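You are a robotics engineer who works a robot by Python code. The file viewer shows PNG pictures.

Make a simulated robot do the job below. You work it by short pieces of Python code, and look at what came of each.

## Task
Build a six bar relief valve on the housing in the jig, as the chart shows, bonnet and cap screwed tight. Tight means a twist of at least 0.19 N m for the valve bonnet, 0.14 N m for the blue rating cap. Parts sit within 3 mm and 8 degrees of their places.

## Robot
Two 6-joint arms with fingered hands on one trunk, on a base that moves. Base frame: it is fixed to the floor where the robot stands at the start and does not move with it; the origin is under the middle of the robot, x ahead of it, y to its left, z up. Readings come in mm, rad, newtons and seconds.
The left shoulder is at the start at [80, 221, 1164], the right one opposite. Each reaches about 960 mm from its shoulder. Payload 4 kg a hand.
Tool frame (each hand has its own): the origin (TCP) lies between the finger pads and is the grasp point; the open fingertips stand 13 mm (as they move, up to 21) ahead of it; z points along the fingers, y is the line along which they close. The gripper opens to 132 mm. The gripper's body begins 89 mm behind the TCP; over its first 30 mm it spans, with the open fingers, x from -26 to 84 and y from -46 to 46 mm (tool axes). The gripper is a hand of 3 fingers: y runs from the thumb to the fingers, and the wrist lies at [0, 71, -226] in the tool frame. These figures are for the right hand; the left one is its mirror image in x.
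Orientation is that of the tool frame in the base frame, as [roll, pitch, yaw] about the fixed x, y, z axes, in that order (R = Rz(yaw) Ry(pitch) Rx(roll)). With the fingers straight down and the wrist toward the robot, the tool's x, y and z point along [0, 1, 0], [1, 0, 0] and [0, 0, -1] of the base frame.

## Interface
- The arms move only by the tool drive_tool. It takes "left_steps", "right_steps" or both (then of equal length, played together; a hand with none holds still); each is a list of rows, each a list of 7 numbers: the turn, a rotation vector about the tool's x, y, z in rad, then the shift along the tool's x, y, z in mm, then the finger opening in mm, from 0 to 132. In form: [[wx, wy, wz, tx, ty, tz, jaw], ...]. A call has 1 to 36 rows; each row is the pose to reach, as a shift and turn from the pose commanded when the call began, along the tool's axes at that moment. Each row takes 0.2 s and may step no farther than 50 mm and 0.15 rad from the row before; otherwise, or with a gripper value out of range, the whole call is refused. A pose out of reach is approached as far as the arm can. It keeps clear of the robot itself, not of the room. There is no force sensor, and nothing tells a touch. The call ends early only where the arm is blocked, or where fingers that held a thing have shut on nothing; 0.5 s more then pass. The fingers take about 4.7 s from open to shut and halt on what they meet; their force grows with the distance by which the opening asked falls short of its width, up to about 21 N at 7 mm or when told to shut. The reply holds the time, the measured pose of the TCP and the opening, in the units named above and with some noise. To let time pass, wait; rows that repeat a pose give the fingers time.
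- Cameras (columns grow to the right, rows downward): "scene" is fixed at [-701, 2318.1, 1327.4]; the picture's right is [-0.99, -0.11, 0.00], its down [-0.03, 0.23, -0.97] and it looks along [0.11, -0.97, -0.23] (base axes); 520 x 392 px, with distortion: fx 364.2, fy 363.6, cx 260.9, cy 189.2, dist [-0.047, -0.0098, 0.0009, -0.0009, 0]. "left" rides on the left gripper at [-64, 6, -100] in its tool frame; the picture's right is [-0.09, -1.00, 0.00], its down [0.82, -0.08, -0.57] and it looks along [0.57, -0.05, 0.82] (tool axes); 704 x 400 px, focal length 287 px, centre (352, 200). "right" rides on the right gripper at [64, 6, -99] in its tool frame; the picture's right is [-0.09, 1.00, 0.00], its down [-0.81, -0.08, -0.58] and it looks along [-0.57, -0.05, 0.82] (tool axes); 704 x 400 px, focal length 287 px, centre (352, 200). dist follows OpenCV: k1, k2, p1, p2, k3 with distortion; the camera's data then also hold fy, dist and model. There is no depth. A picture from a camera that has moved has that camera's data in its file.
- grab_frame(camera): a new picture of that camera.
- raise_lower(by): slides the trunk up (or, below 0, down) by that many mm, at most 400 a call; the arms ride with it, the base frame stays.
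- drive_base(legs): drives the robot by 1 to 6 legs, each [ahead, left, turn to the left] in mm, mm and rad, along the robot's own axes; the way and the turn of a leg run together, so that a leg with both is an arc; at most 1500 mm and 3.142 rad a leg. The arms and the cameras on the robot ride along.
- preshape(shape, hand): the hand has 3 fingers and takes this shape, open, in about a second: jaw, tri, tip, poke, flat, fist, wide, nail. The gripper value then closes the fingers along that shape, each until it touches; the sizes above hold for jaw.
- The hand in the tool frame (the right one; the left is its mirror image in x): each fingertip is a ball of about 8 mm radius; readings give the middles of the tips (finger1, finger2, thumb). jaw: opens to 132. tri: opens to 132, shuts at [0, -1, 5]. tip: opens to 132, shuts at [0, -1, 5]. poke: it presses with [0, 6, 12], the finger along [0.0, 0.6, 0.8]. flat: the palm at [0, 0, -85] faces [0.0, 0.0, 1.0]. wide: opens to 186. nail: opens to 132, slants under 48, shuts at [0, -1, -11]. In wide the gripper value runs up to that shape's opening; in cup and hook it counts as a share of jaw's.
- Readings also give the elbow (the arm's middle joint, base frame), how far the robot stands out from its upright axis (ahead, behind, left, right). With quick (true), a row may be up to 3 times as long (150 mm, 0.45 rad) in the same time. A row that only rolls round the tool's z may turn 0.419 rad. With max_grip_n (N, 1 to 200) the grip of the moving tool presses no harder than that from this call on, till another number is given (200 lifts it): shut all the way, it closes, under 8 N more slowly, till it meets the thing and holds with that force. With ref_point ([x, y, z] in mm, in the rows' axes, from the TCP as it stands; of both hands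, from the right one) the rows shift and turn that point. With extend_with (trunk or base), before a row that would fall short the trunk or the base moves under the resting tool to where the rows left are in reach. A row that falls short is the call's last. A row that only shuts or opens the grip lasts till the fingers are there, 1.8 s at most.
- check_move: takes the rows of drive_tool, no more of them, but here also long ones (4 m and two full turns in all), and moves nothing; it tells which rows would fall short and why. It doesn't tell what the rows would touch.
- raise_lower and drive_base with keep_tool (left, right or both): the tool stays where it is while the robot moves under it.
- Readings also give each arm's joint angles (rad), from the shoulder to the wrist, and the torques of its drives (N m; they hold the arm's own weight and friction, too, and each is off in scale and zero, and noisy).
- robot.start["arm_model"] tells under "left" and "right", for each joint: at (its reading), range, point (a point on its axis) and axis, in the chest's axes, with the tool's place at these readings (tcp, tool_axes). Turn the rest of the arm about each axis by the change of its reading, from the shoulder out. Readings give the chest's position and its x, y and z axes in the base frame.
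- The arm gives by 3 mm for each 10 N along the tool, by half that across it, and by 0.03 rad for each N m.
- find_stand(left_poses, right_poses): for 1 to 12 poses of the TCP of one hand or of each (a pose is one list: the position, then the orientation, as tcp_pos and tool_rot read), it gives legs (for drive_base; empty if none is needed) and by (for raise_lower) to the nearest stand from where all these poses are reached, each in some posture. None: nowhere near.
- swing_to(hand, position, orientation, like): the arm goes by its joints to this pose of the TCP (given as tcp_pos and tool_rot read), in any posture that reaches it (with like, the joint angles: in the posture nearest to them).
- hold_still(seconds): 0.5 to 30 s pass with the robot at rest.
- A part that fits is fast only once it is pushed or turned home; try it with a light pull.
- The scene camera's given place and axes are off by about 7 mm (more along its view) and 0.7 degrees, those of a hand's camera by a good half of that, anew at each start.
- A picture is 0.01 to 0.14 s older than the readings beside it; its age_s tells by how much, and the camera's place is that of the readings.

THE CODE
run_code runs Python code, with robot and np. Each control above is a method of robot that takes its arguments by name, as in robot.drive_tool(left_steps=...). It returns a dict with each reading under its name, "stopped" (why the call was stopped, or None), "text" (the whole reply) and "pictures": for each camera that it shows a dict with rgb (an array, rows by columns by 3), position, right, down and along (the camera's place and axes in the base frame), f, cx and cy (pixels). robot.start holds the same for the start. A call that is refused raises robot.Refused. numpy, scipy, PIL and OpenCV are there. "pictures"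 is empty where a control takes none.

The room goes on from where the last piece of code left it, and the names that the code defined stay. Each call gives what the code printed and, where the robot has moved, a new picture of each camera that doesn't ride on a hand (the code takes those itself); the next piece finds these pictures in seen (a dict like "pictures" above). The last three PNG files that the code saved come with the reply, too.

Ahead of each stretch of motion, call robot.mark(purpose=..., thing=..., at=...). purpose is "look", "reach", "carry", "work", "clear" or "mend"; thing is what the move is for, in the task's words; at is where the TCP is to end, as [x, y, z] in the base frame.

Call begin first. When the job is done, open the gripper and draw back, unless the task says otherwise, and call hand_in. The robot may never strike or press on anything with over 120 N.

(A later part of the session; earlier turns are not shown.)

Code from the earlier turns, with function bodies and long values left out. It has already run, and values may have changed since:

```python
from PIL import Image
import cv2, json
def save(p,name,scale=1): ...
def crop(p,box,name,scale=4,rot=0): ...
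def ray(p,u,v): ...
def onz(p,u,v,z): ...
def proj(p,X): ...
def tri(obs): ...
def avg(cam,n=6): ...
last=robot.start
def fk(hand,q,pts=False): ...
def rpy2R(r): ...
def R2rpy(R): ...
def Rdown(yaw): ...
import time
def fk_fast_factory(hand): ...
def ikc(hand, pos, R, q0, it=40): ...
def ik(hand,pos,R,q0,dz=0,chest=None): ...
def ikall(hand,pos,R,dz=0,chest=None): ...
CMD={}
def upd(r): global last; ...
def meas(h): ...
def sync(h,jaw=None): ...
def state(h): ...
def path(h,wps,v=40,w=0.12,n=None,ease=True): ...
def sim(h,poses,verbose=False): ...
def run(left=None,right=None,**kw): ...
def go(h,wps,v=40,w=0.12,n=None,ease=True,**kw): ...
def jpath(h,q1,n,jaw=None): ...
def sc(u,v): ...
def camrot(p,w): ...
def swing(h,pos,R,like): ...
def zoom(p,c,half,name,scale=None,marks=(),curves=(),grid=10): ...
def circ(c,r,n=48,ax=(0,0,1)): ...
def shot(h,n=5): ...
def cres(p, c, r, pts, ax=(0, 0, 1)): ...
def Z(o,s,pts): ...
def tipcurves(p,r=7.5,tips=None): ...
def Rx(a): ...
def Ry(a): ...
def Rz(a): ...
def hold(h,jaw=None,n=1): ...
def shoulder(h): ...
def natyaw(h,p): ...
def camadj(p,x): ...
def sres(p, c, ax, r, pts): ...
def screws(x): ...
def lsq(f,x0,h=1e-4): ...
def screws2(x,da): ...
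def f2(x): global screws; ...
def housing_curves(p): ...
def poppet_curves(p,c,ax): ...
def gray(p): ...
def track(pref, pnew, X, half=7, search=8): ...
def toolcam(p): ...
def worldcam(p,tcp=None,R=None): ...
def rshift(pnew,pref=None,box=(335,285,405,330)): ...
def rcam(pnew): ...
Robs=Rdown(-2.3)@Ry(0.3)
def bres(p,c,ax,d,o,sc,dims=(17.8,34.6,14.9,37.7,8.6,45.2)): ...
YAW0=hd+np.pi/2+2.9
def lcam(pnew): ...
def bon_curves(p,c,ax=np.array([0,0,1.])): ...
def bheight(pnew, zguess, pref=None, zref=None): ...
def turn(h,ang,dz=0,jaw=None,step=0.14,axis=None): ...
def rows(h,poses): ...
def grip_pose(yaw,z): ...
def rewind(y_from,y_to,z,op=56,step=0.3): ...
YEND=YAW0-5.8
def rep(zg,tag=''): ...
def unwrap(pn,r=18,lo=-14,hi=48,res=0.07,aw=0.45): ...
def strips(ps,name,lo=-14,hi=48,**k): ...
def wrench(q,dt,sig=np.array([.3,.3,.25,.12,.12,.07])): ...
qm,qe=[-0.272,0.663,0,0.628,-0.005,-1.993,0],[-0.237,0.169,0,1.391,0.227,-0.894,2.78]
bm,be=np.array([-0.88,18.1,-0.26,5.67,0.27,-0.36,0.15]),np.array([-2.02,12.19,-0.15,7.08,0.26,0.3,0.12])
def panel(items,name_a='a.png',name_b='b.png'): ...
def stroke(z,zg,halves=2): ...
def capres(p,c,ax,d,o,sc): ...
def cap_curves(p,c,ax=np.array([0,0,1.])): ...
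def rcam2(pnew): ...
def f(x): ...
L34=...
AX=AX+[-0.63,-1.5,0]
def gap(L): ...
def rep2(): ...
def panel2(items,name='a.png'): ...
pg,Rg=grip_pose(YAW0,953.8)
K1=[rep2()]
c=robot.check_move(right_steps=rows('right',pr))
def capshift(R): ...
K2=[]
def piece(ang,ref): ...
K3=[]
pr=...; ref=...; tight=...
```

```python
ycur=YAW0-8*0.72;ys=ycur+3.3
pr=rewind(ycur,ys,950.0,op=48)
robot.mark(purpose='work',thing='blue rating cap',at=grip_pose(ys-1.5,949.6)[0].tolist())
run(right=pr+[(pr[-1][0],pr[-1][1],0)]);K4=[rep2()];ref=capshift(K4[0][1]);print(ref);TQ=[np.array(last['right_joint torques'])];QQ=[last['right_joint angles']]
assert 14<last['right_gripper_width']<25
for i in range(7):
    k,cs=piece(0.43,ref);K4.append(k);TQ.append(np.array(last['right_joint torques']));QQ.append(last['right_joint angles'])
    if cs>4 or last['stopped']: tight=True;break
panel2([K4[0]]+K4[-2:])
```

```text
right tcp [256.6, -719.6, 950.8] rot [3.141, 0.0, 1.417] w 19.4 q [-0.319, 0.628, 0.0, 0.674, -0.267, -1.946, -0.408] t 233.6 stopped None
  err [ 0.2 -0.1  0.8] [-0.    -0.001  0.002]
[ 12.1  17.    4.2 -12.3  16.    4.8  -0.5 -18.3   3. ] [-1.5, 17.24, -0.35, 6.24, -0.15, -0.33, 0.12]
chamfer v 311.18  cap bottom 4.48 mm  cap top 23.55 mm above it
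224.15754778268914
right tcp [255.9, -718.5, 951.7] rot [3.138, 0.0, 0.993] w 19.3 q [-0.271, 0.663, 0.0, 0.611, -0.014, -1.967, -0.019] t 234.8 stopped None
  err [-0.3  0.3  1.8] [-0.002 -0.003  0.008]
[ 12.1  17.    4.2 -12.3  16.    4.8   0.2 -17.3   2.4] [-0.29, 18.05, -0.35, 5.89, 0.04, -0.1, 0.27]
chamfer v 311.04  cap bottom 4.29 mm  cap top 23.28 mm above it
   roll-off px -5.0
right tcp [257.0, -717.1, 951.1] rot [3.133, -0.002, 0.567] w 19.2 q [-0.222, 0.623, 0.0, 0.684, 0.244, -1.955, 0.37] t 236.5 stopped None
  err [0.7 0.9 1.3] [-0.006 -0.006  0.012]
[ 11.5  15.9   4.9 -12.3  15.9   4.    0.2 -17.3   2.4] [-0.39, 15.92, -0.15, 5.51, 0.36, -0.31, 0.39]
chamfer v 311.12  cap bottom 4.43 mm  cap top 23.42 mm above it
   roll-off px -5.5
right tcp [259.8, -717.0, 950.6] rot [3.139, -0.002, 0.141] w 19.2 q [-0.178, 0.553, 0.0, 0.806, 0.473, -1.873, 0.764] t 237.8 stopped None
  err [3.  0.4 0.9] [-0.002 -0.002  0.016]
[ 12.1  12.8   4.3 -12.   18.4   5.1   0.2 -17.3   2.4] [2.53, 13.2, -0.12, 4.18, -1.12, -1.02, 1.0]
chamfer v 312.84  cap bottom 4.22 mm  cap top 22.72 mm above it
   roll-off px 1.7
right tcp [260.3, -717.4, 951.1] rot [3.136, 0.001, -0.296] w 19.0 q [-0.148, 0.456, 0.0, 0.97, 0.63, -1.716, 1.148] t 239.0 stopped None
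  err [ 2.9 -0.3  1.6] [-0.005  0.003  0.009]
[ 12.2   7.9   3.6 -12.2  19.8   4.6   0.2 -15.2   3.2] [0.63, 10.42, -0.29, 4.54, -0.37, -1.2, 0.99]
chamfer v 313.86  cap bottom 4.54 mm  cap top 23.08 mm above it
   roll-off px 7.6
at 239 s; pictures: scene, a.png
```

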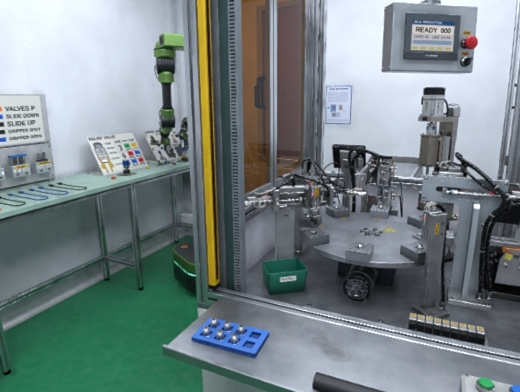

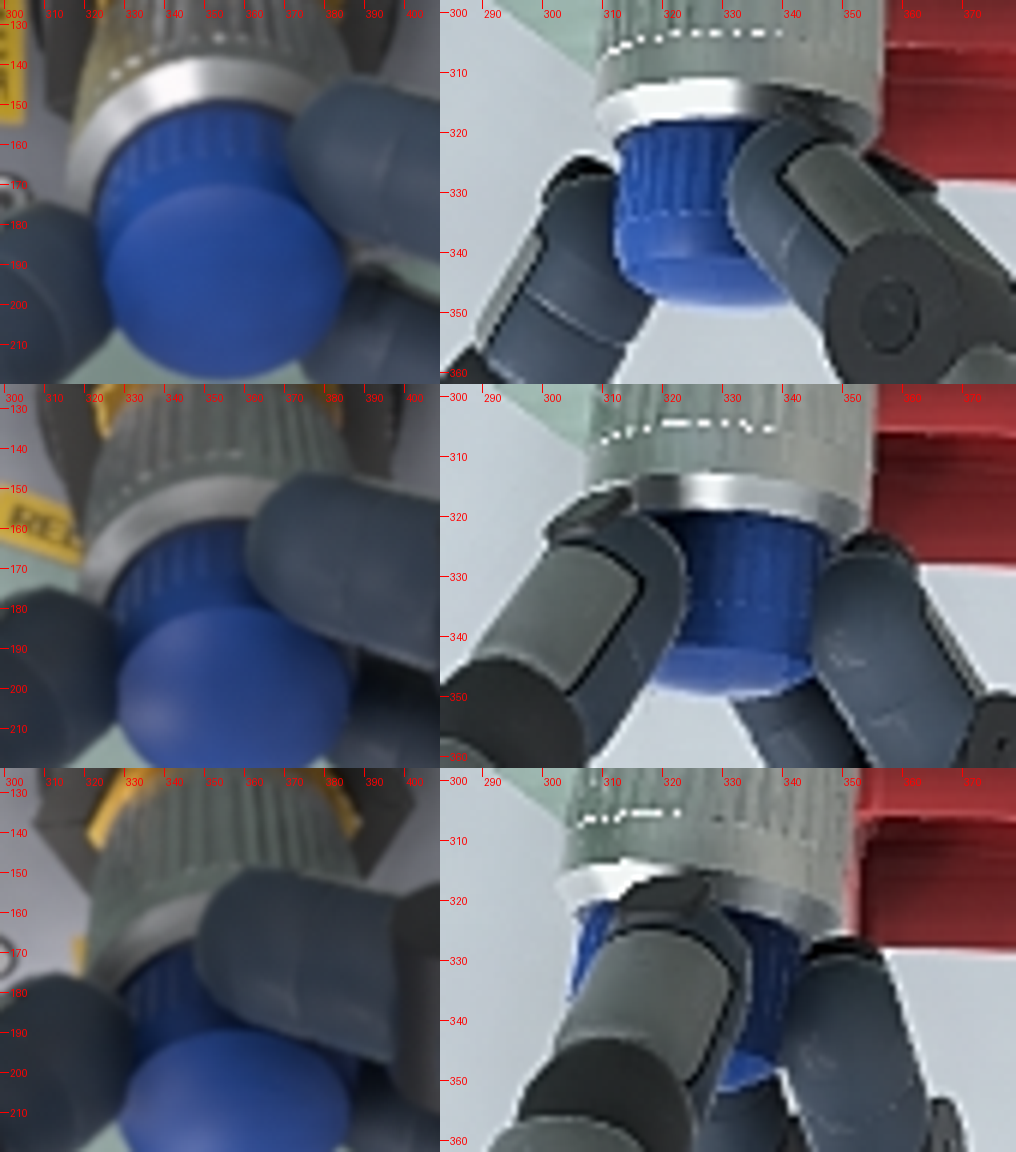

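```python
BY=[-0.447,0.275,0.996,1.715];BT=np.array([[-1.31,14.57,-0.4,6.71,1.12,-0.25,0.26],[-1.67,16.16,-0.24,5.96,1.03,-0.38,0.13],[-1.48,17.49,-0.36,5.98,0.5,-0.34,0.13],[-1.36,16.54,-0.39,5.66,-0.01,-0.42,0.06]])
for i,(tq,q) in enumerate(zip(TQ,QQ)):
    y=ys-0.43*i;b=np.array([np.interp(y,BY,BT[:,k]) for k in range(7)]);print(round(y,2),wrench(q,tq-b)[0])
robot.mark(purpose='clear',thing='blue rating cap',at=CMD['right'][0].tolist())
run(right=hold('right',50));time.sleep(0.5)
L35,R31=rep2()
zoom(L35,(335,295),(65,75),'a.png',scale=7);zoom(L34,(335,295),(65,75),'b.png',scale=7);zoom(R31,(354,150),(85,85),'c.png',scale=6)
```

```text
1.41 [-0.12 -0.55  0.61 -0.12  0.04  0.16]
0.98 [-0.43 -2.42 -0.48  0.06 -0.    0.03]
0.55 [-1.43 -1.54 -1.28  0.02 -0.01 -0.12]
0.12 [-7.86 -4.63 -1.72  0.    0.09 -0.02]
-0.31 [-7.04 -0.22 -2.16 -0.12  0.07 -0.14]
right tcp [257.9, -716.7, 951.0] rot [3.14, 0.003, -0.306] w 50.4 q [-0.145, 0.452, 0.0, 0.972, 0.634, -1.716, 1.154] t 240.5 stopped None
  err [0.5 0.4 1.5] [-0.001  0.003 -0.001]
[ 11.7  34.    5.3 -11.6  32.9   6.1  -0.2 -33.9   3.4] [-1.76, 14.93, -0.42, 6.52, 0.81, -0.22, 0.15]
chamfer v 311.18  cap bottom 4.34 mm  cap top 23.58 mm above it
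a.png origin 270 220 scale 7
b.png origin 270 220 scale 7
c.png origin 269 65 scale 6
at 241 s; pictures: scene, a.png, b.png, c.png
```

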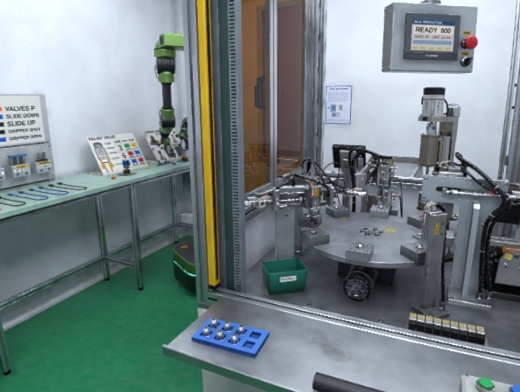

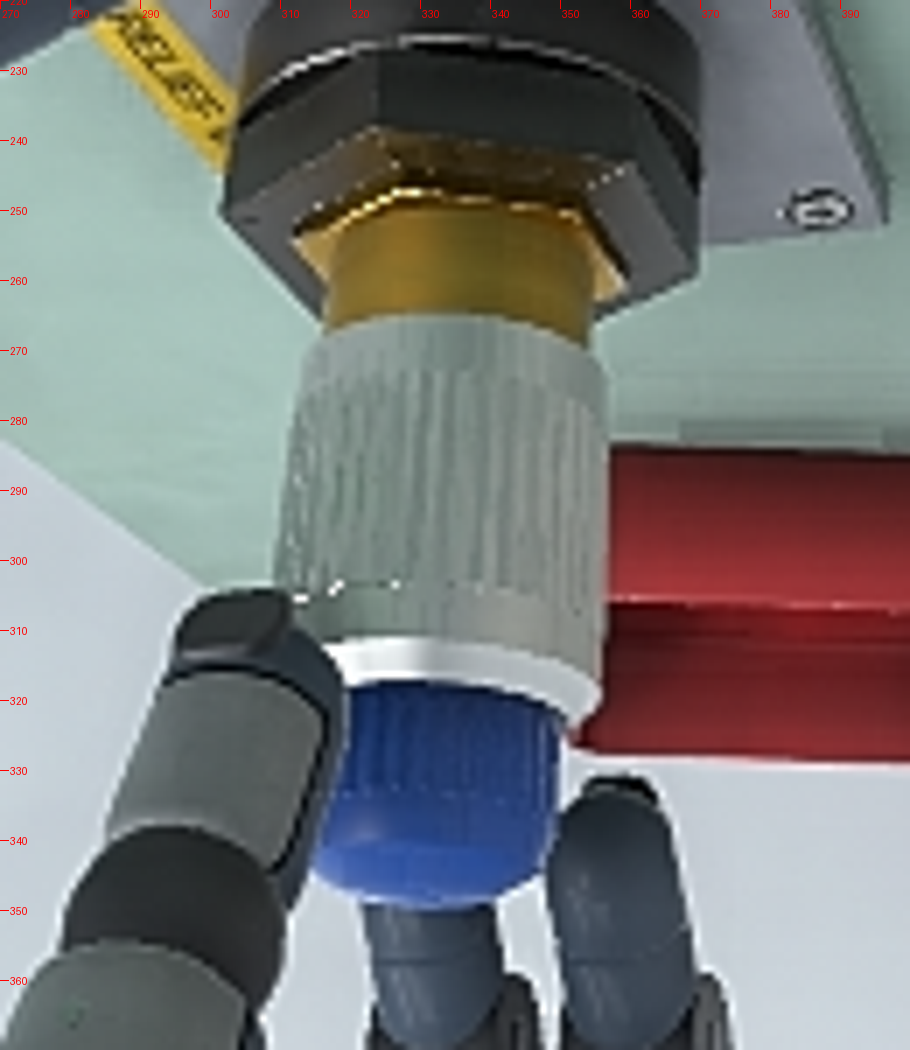

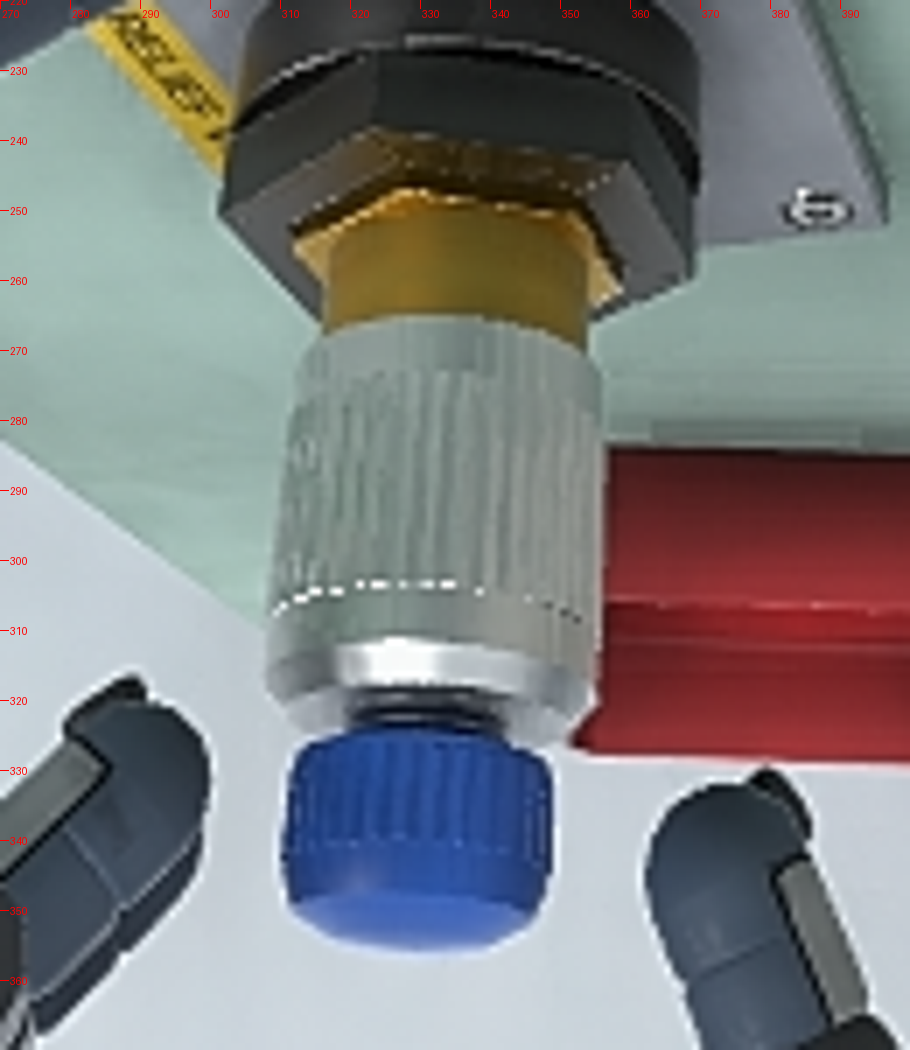

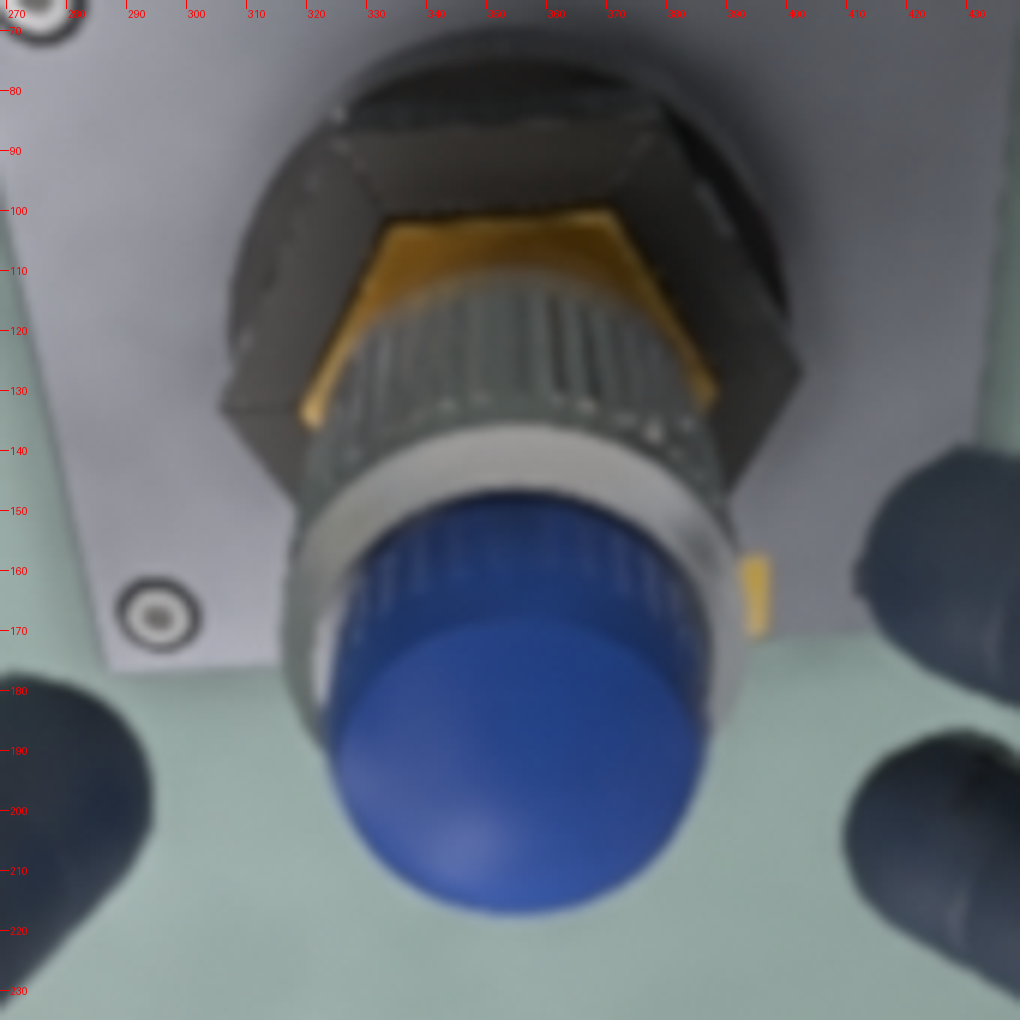

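```python
p0,Rc,_=CMD['right'];y0=R2rpy(Rc)[2]
N=8
pr=path('right',[(p0+[0,0,35],Rdown(y0-0.2),56),([165,-665,1050],Rdown(y0-0.85),70)],n=N)
pl=path('left',[([345,-600,960],Robs,44),([310,-490,1030],Rdown(-2.2)@Ry(0.2),70)],n=N)
print(sim('right',pr),sim('left',pl));c=robot.check_move(right_steps=rows('right',pr),left_steps=rows('left',pl));print(c['text'])
if 'every row is in reach' in c['text']:
    robot.mark(purpose='clear',thing='relief valve',at=[165,-665,1050])
    run(left=pl,right=pr);time.sleep(0.6)
    L36=shot('left');R32=shot('right');save(L36,'a.png',2);save(R32,'b.png',2)
    S4=avg('scene',8);crop(S4,(75,120,195,200),'c.png',9)
```

```text
(np.float64(0.0), array([-0.09, -0.01,  0.  ,  1.88,  0.64, -1.57,  2.05])) (np.float64(0.2), array([-0.32, -0.25,  0.  ,  2.04, -0.24, -1.11, -2.48]))
every row is in reach
left fingertips at the last pose, as now bent (base frame): [[295.0, -464.0, 1021.0], [281.0, -483.0, 1026.0], [331.0, -506.0, 1025.0]]
right fingertips at the last pose, as now bent (base frame): [[138.0, -690.0, 1046.0], [129.0, -667.0, 1045.0], [196.0, -651.0, 1047.0]]
left tcp [310.1, -490.7, 1030.5] rot [-3.14, -0.202, -2.203] w 69.4 q [-0.323, -0.251, 0.0, 2.042, -0.239, -1.103, -2.478] t 242.7 stopped None
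  err [ 0.1 -0.7  0.5] [-0.003 -0.    -0.003]
right tcp [162.2, -665.2, 1049.3] rot [-3.141, 0.0, -1.151] w 68.2 q [-0.084, -0.017, 0.0, 1.89, 0.646, -1.574, 2.042] t 242.7 stopped None
  err [-2.8 -0.2 -0.7] [ 0.    -0.001  0.004]
at 243 s; pictures: scene, a.png, b.png, c.png
```

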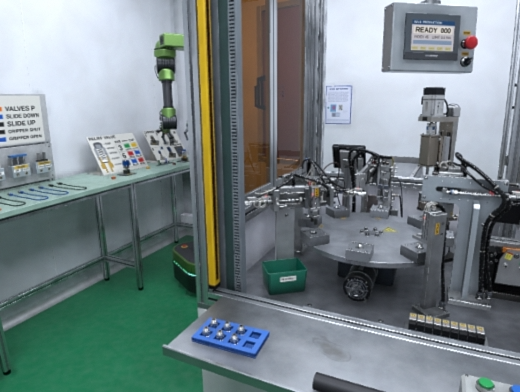

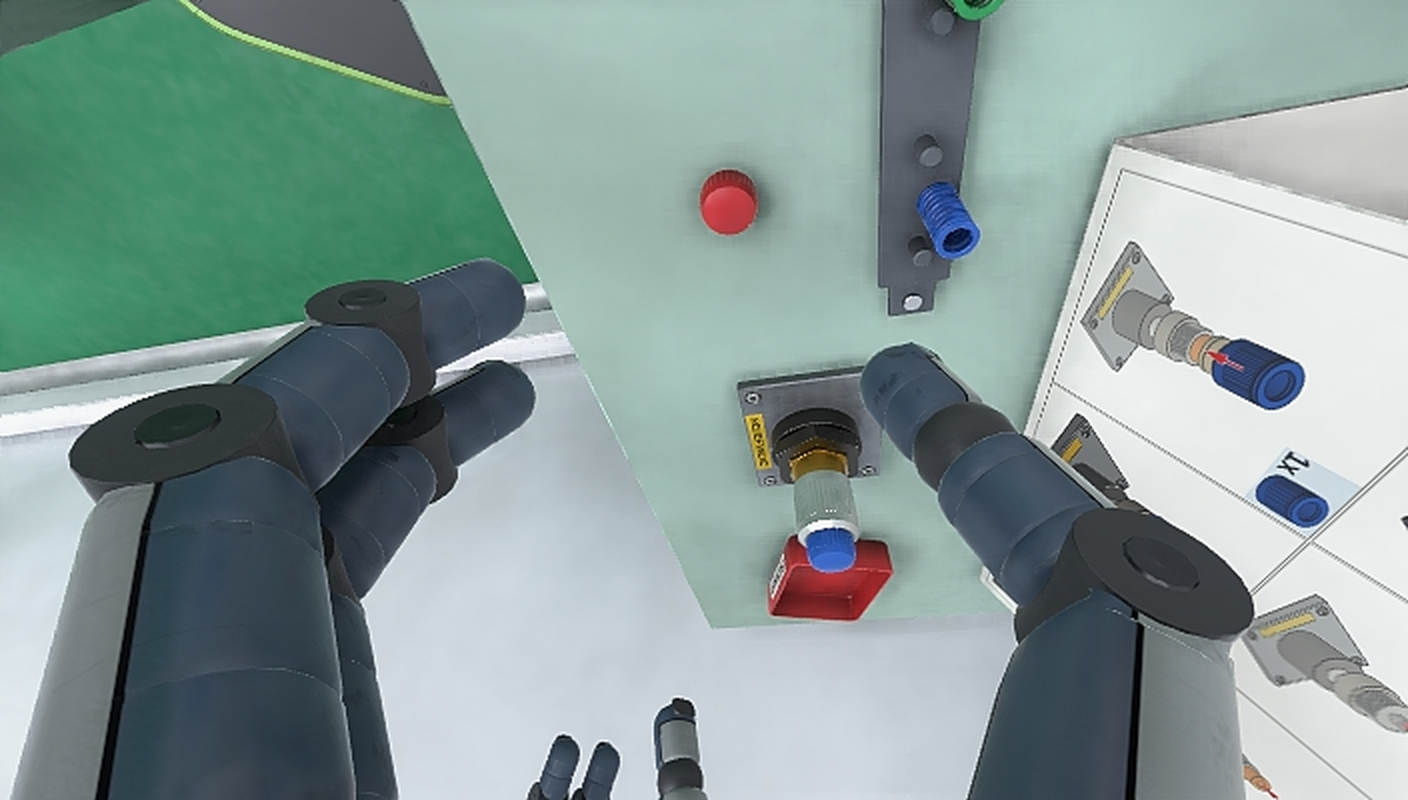

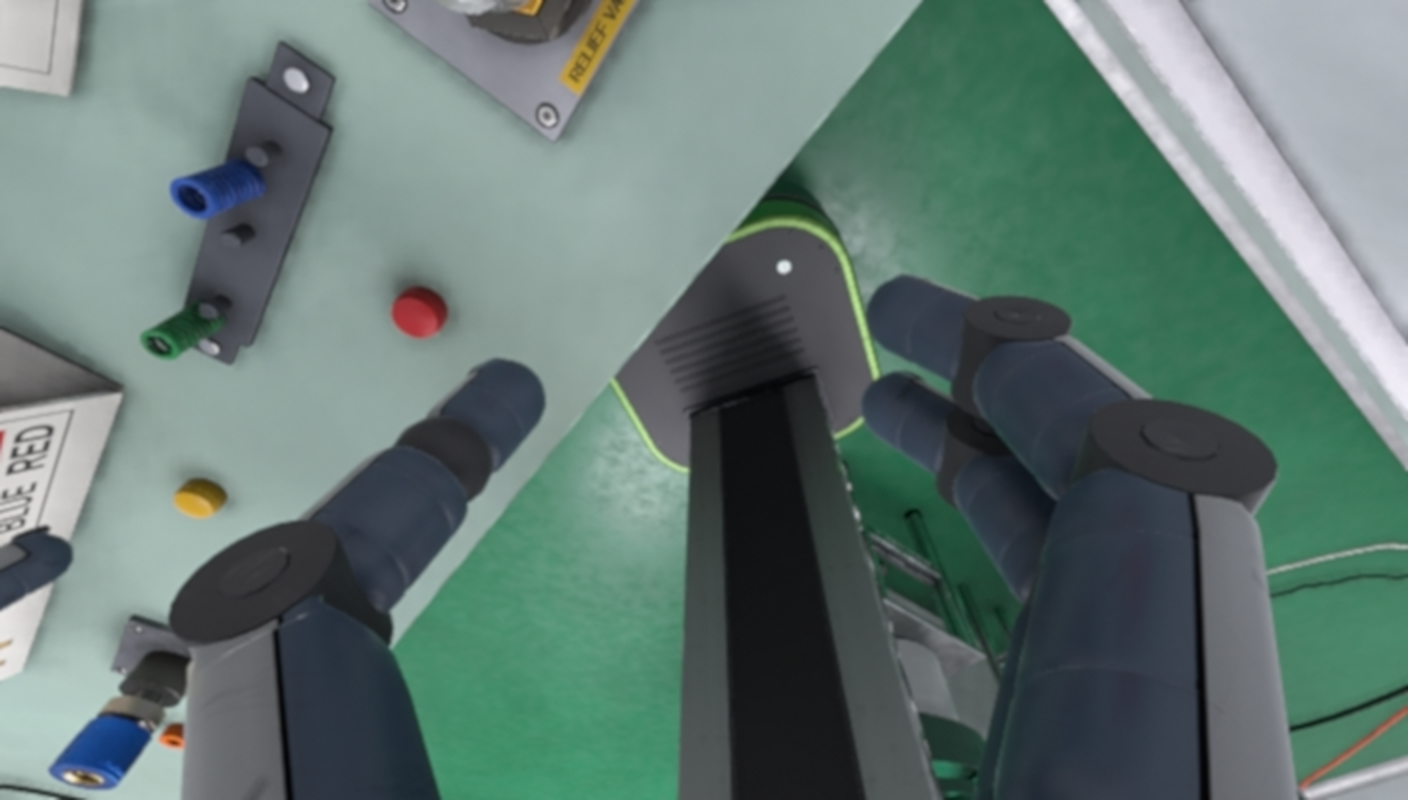

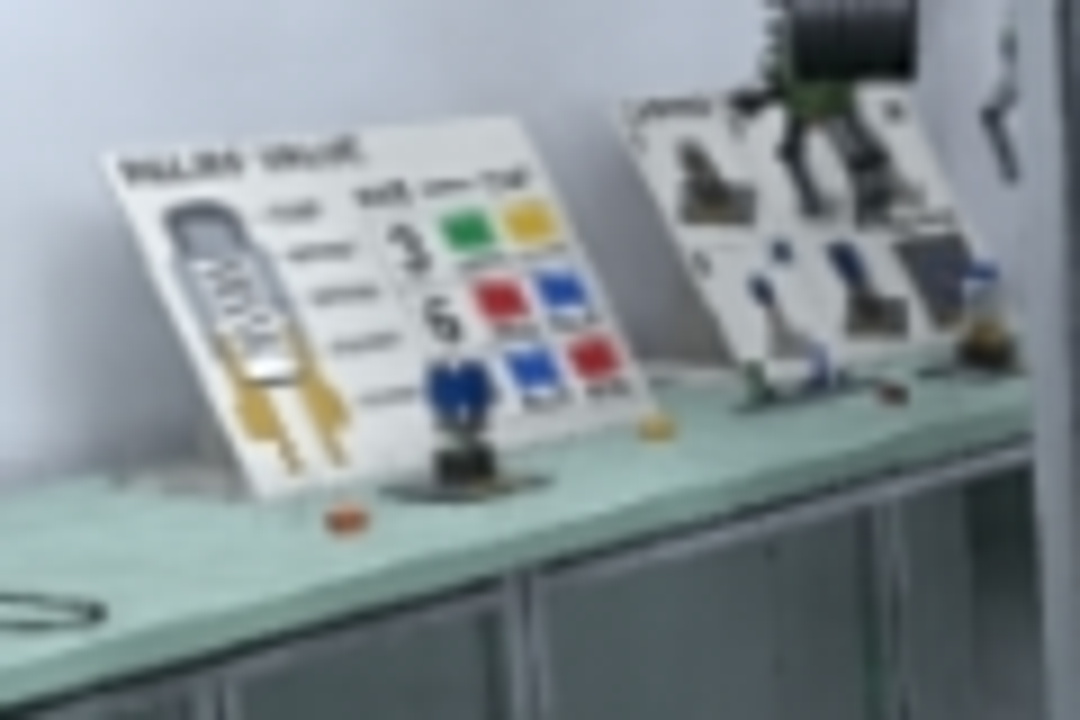

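Request:
hand_in()

```text
Handed in.
```

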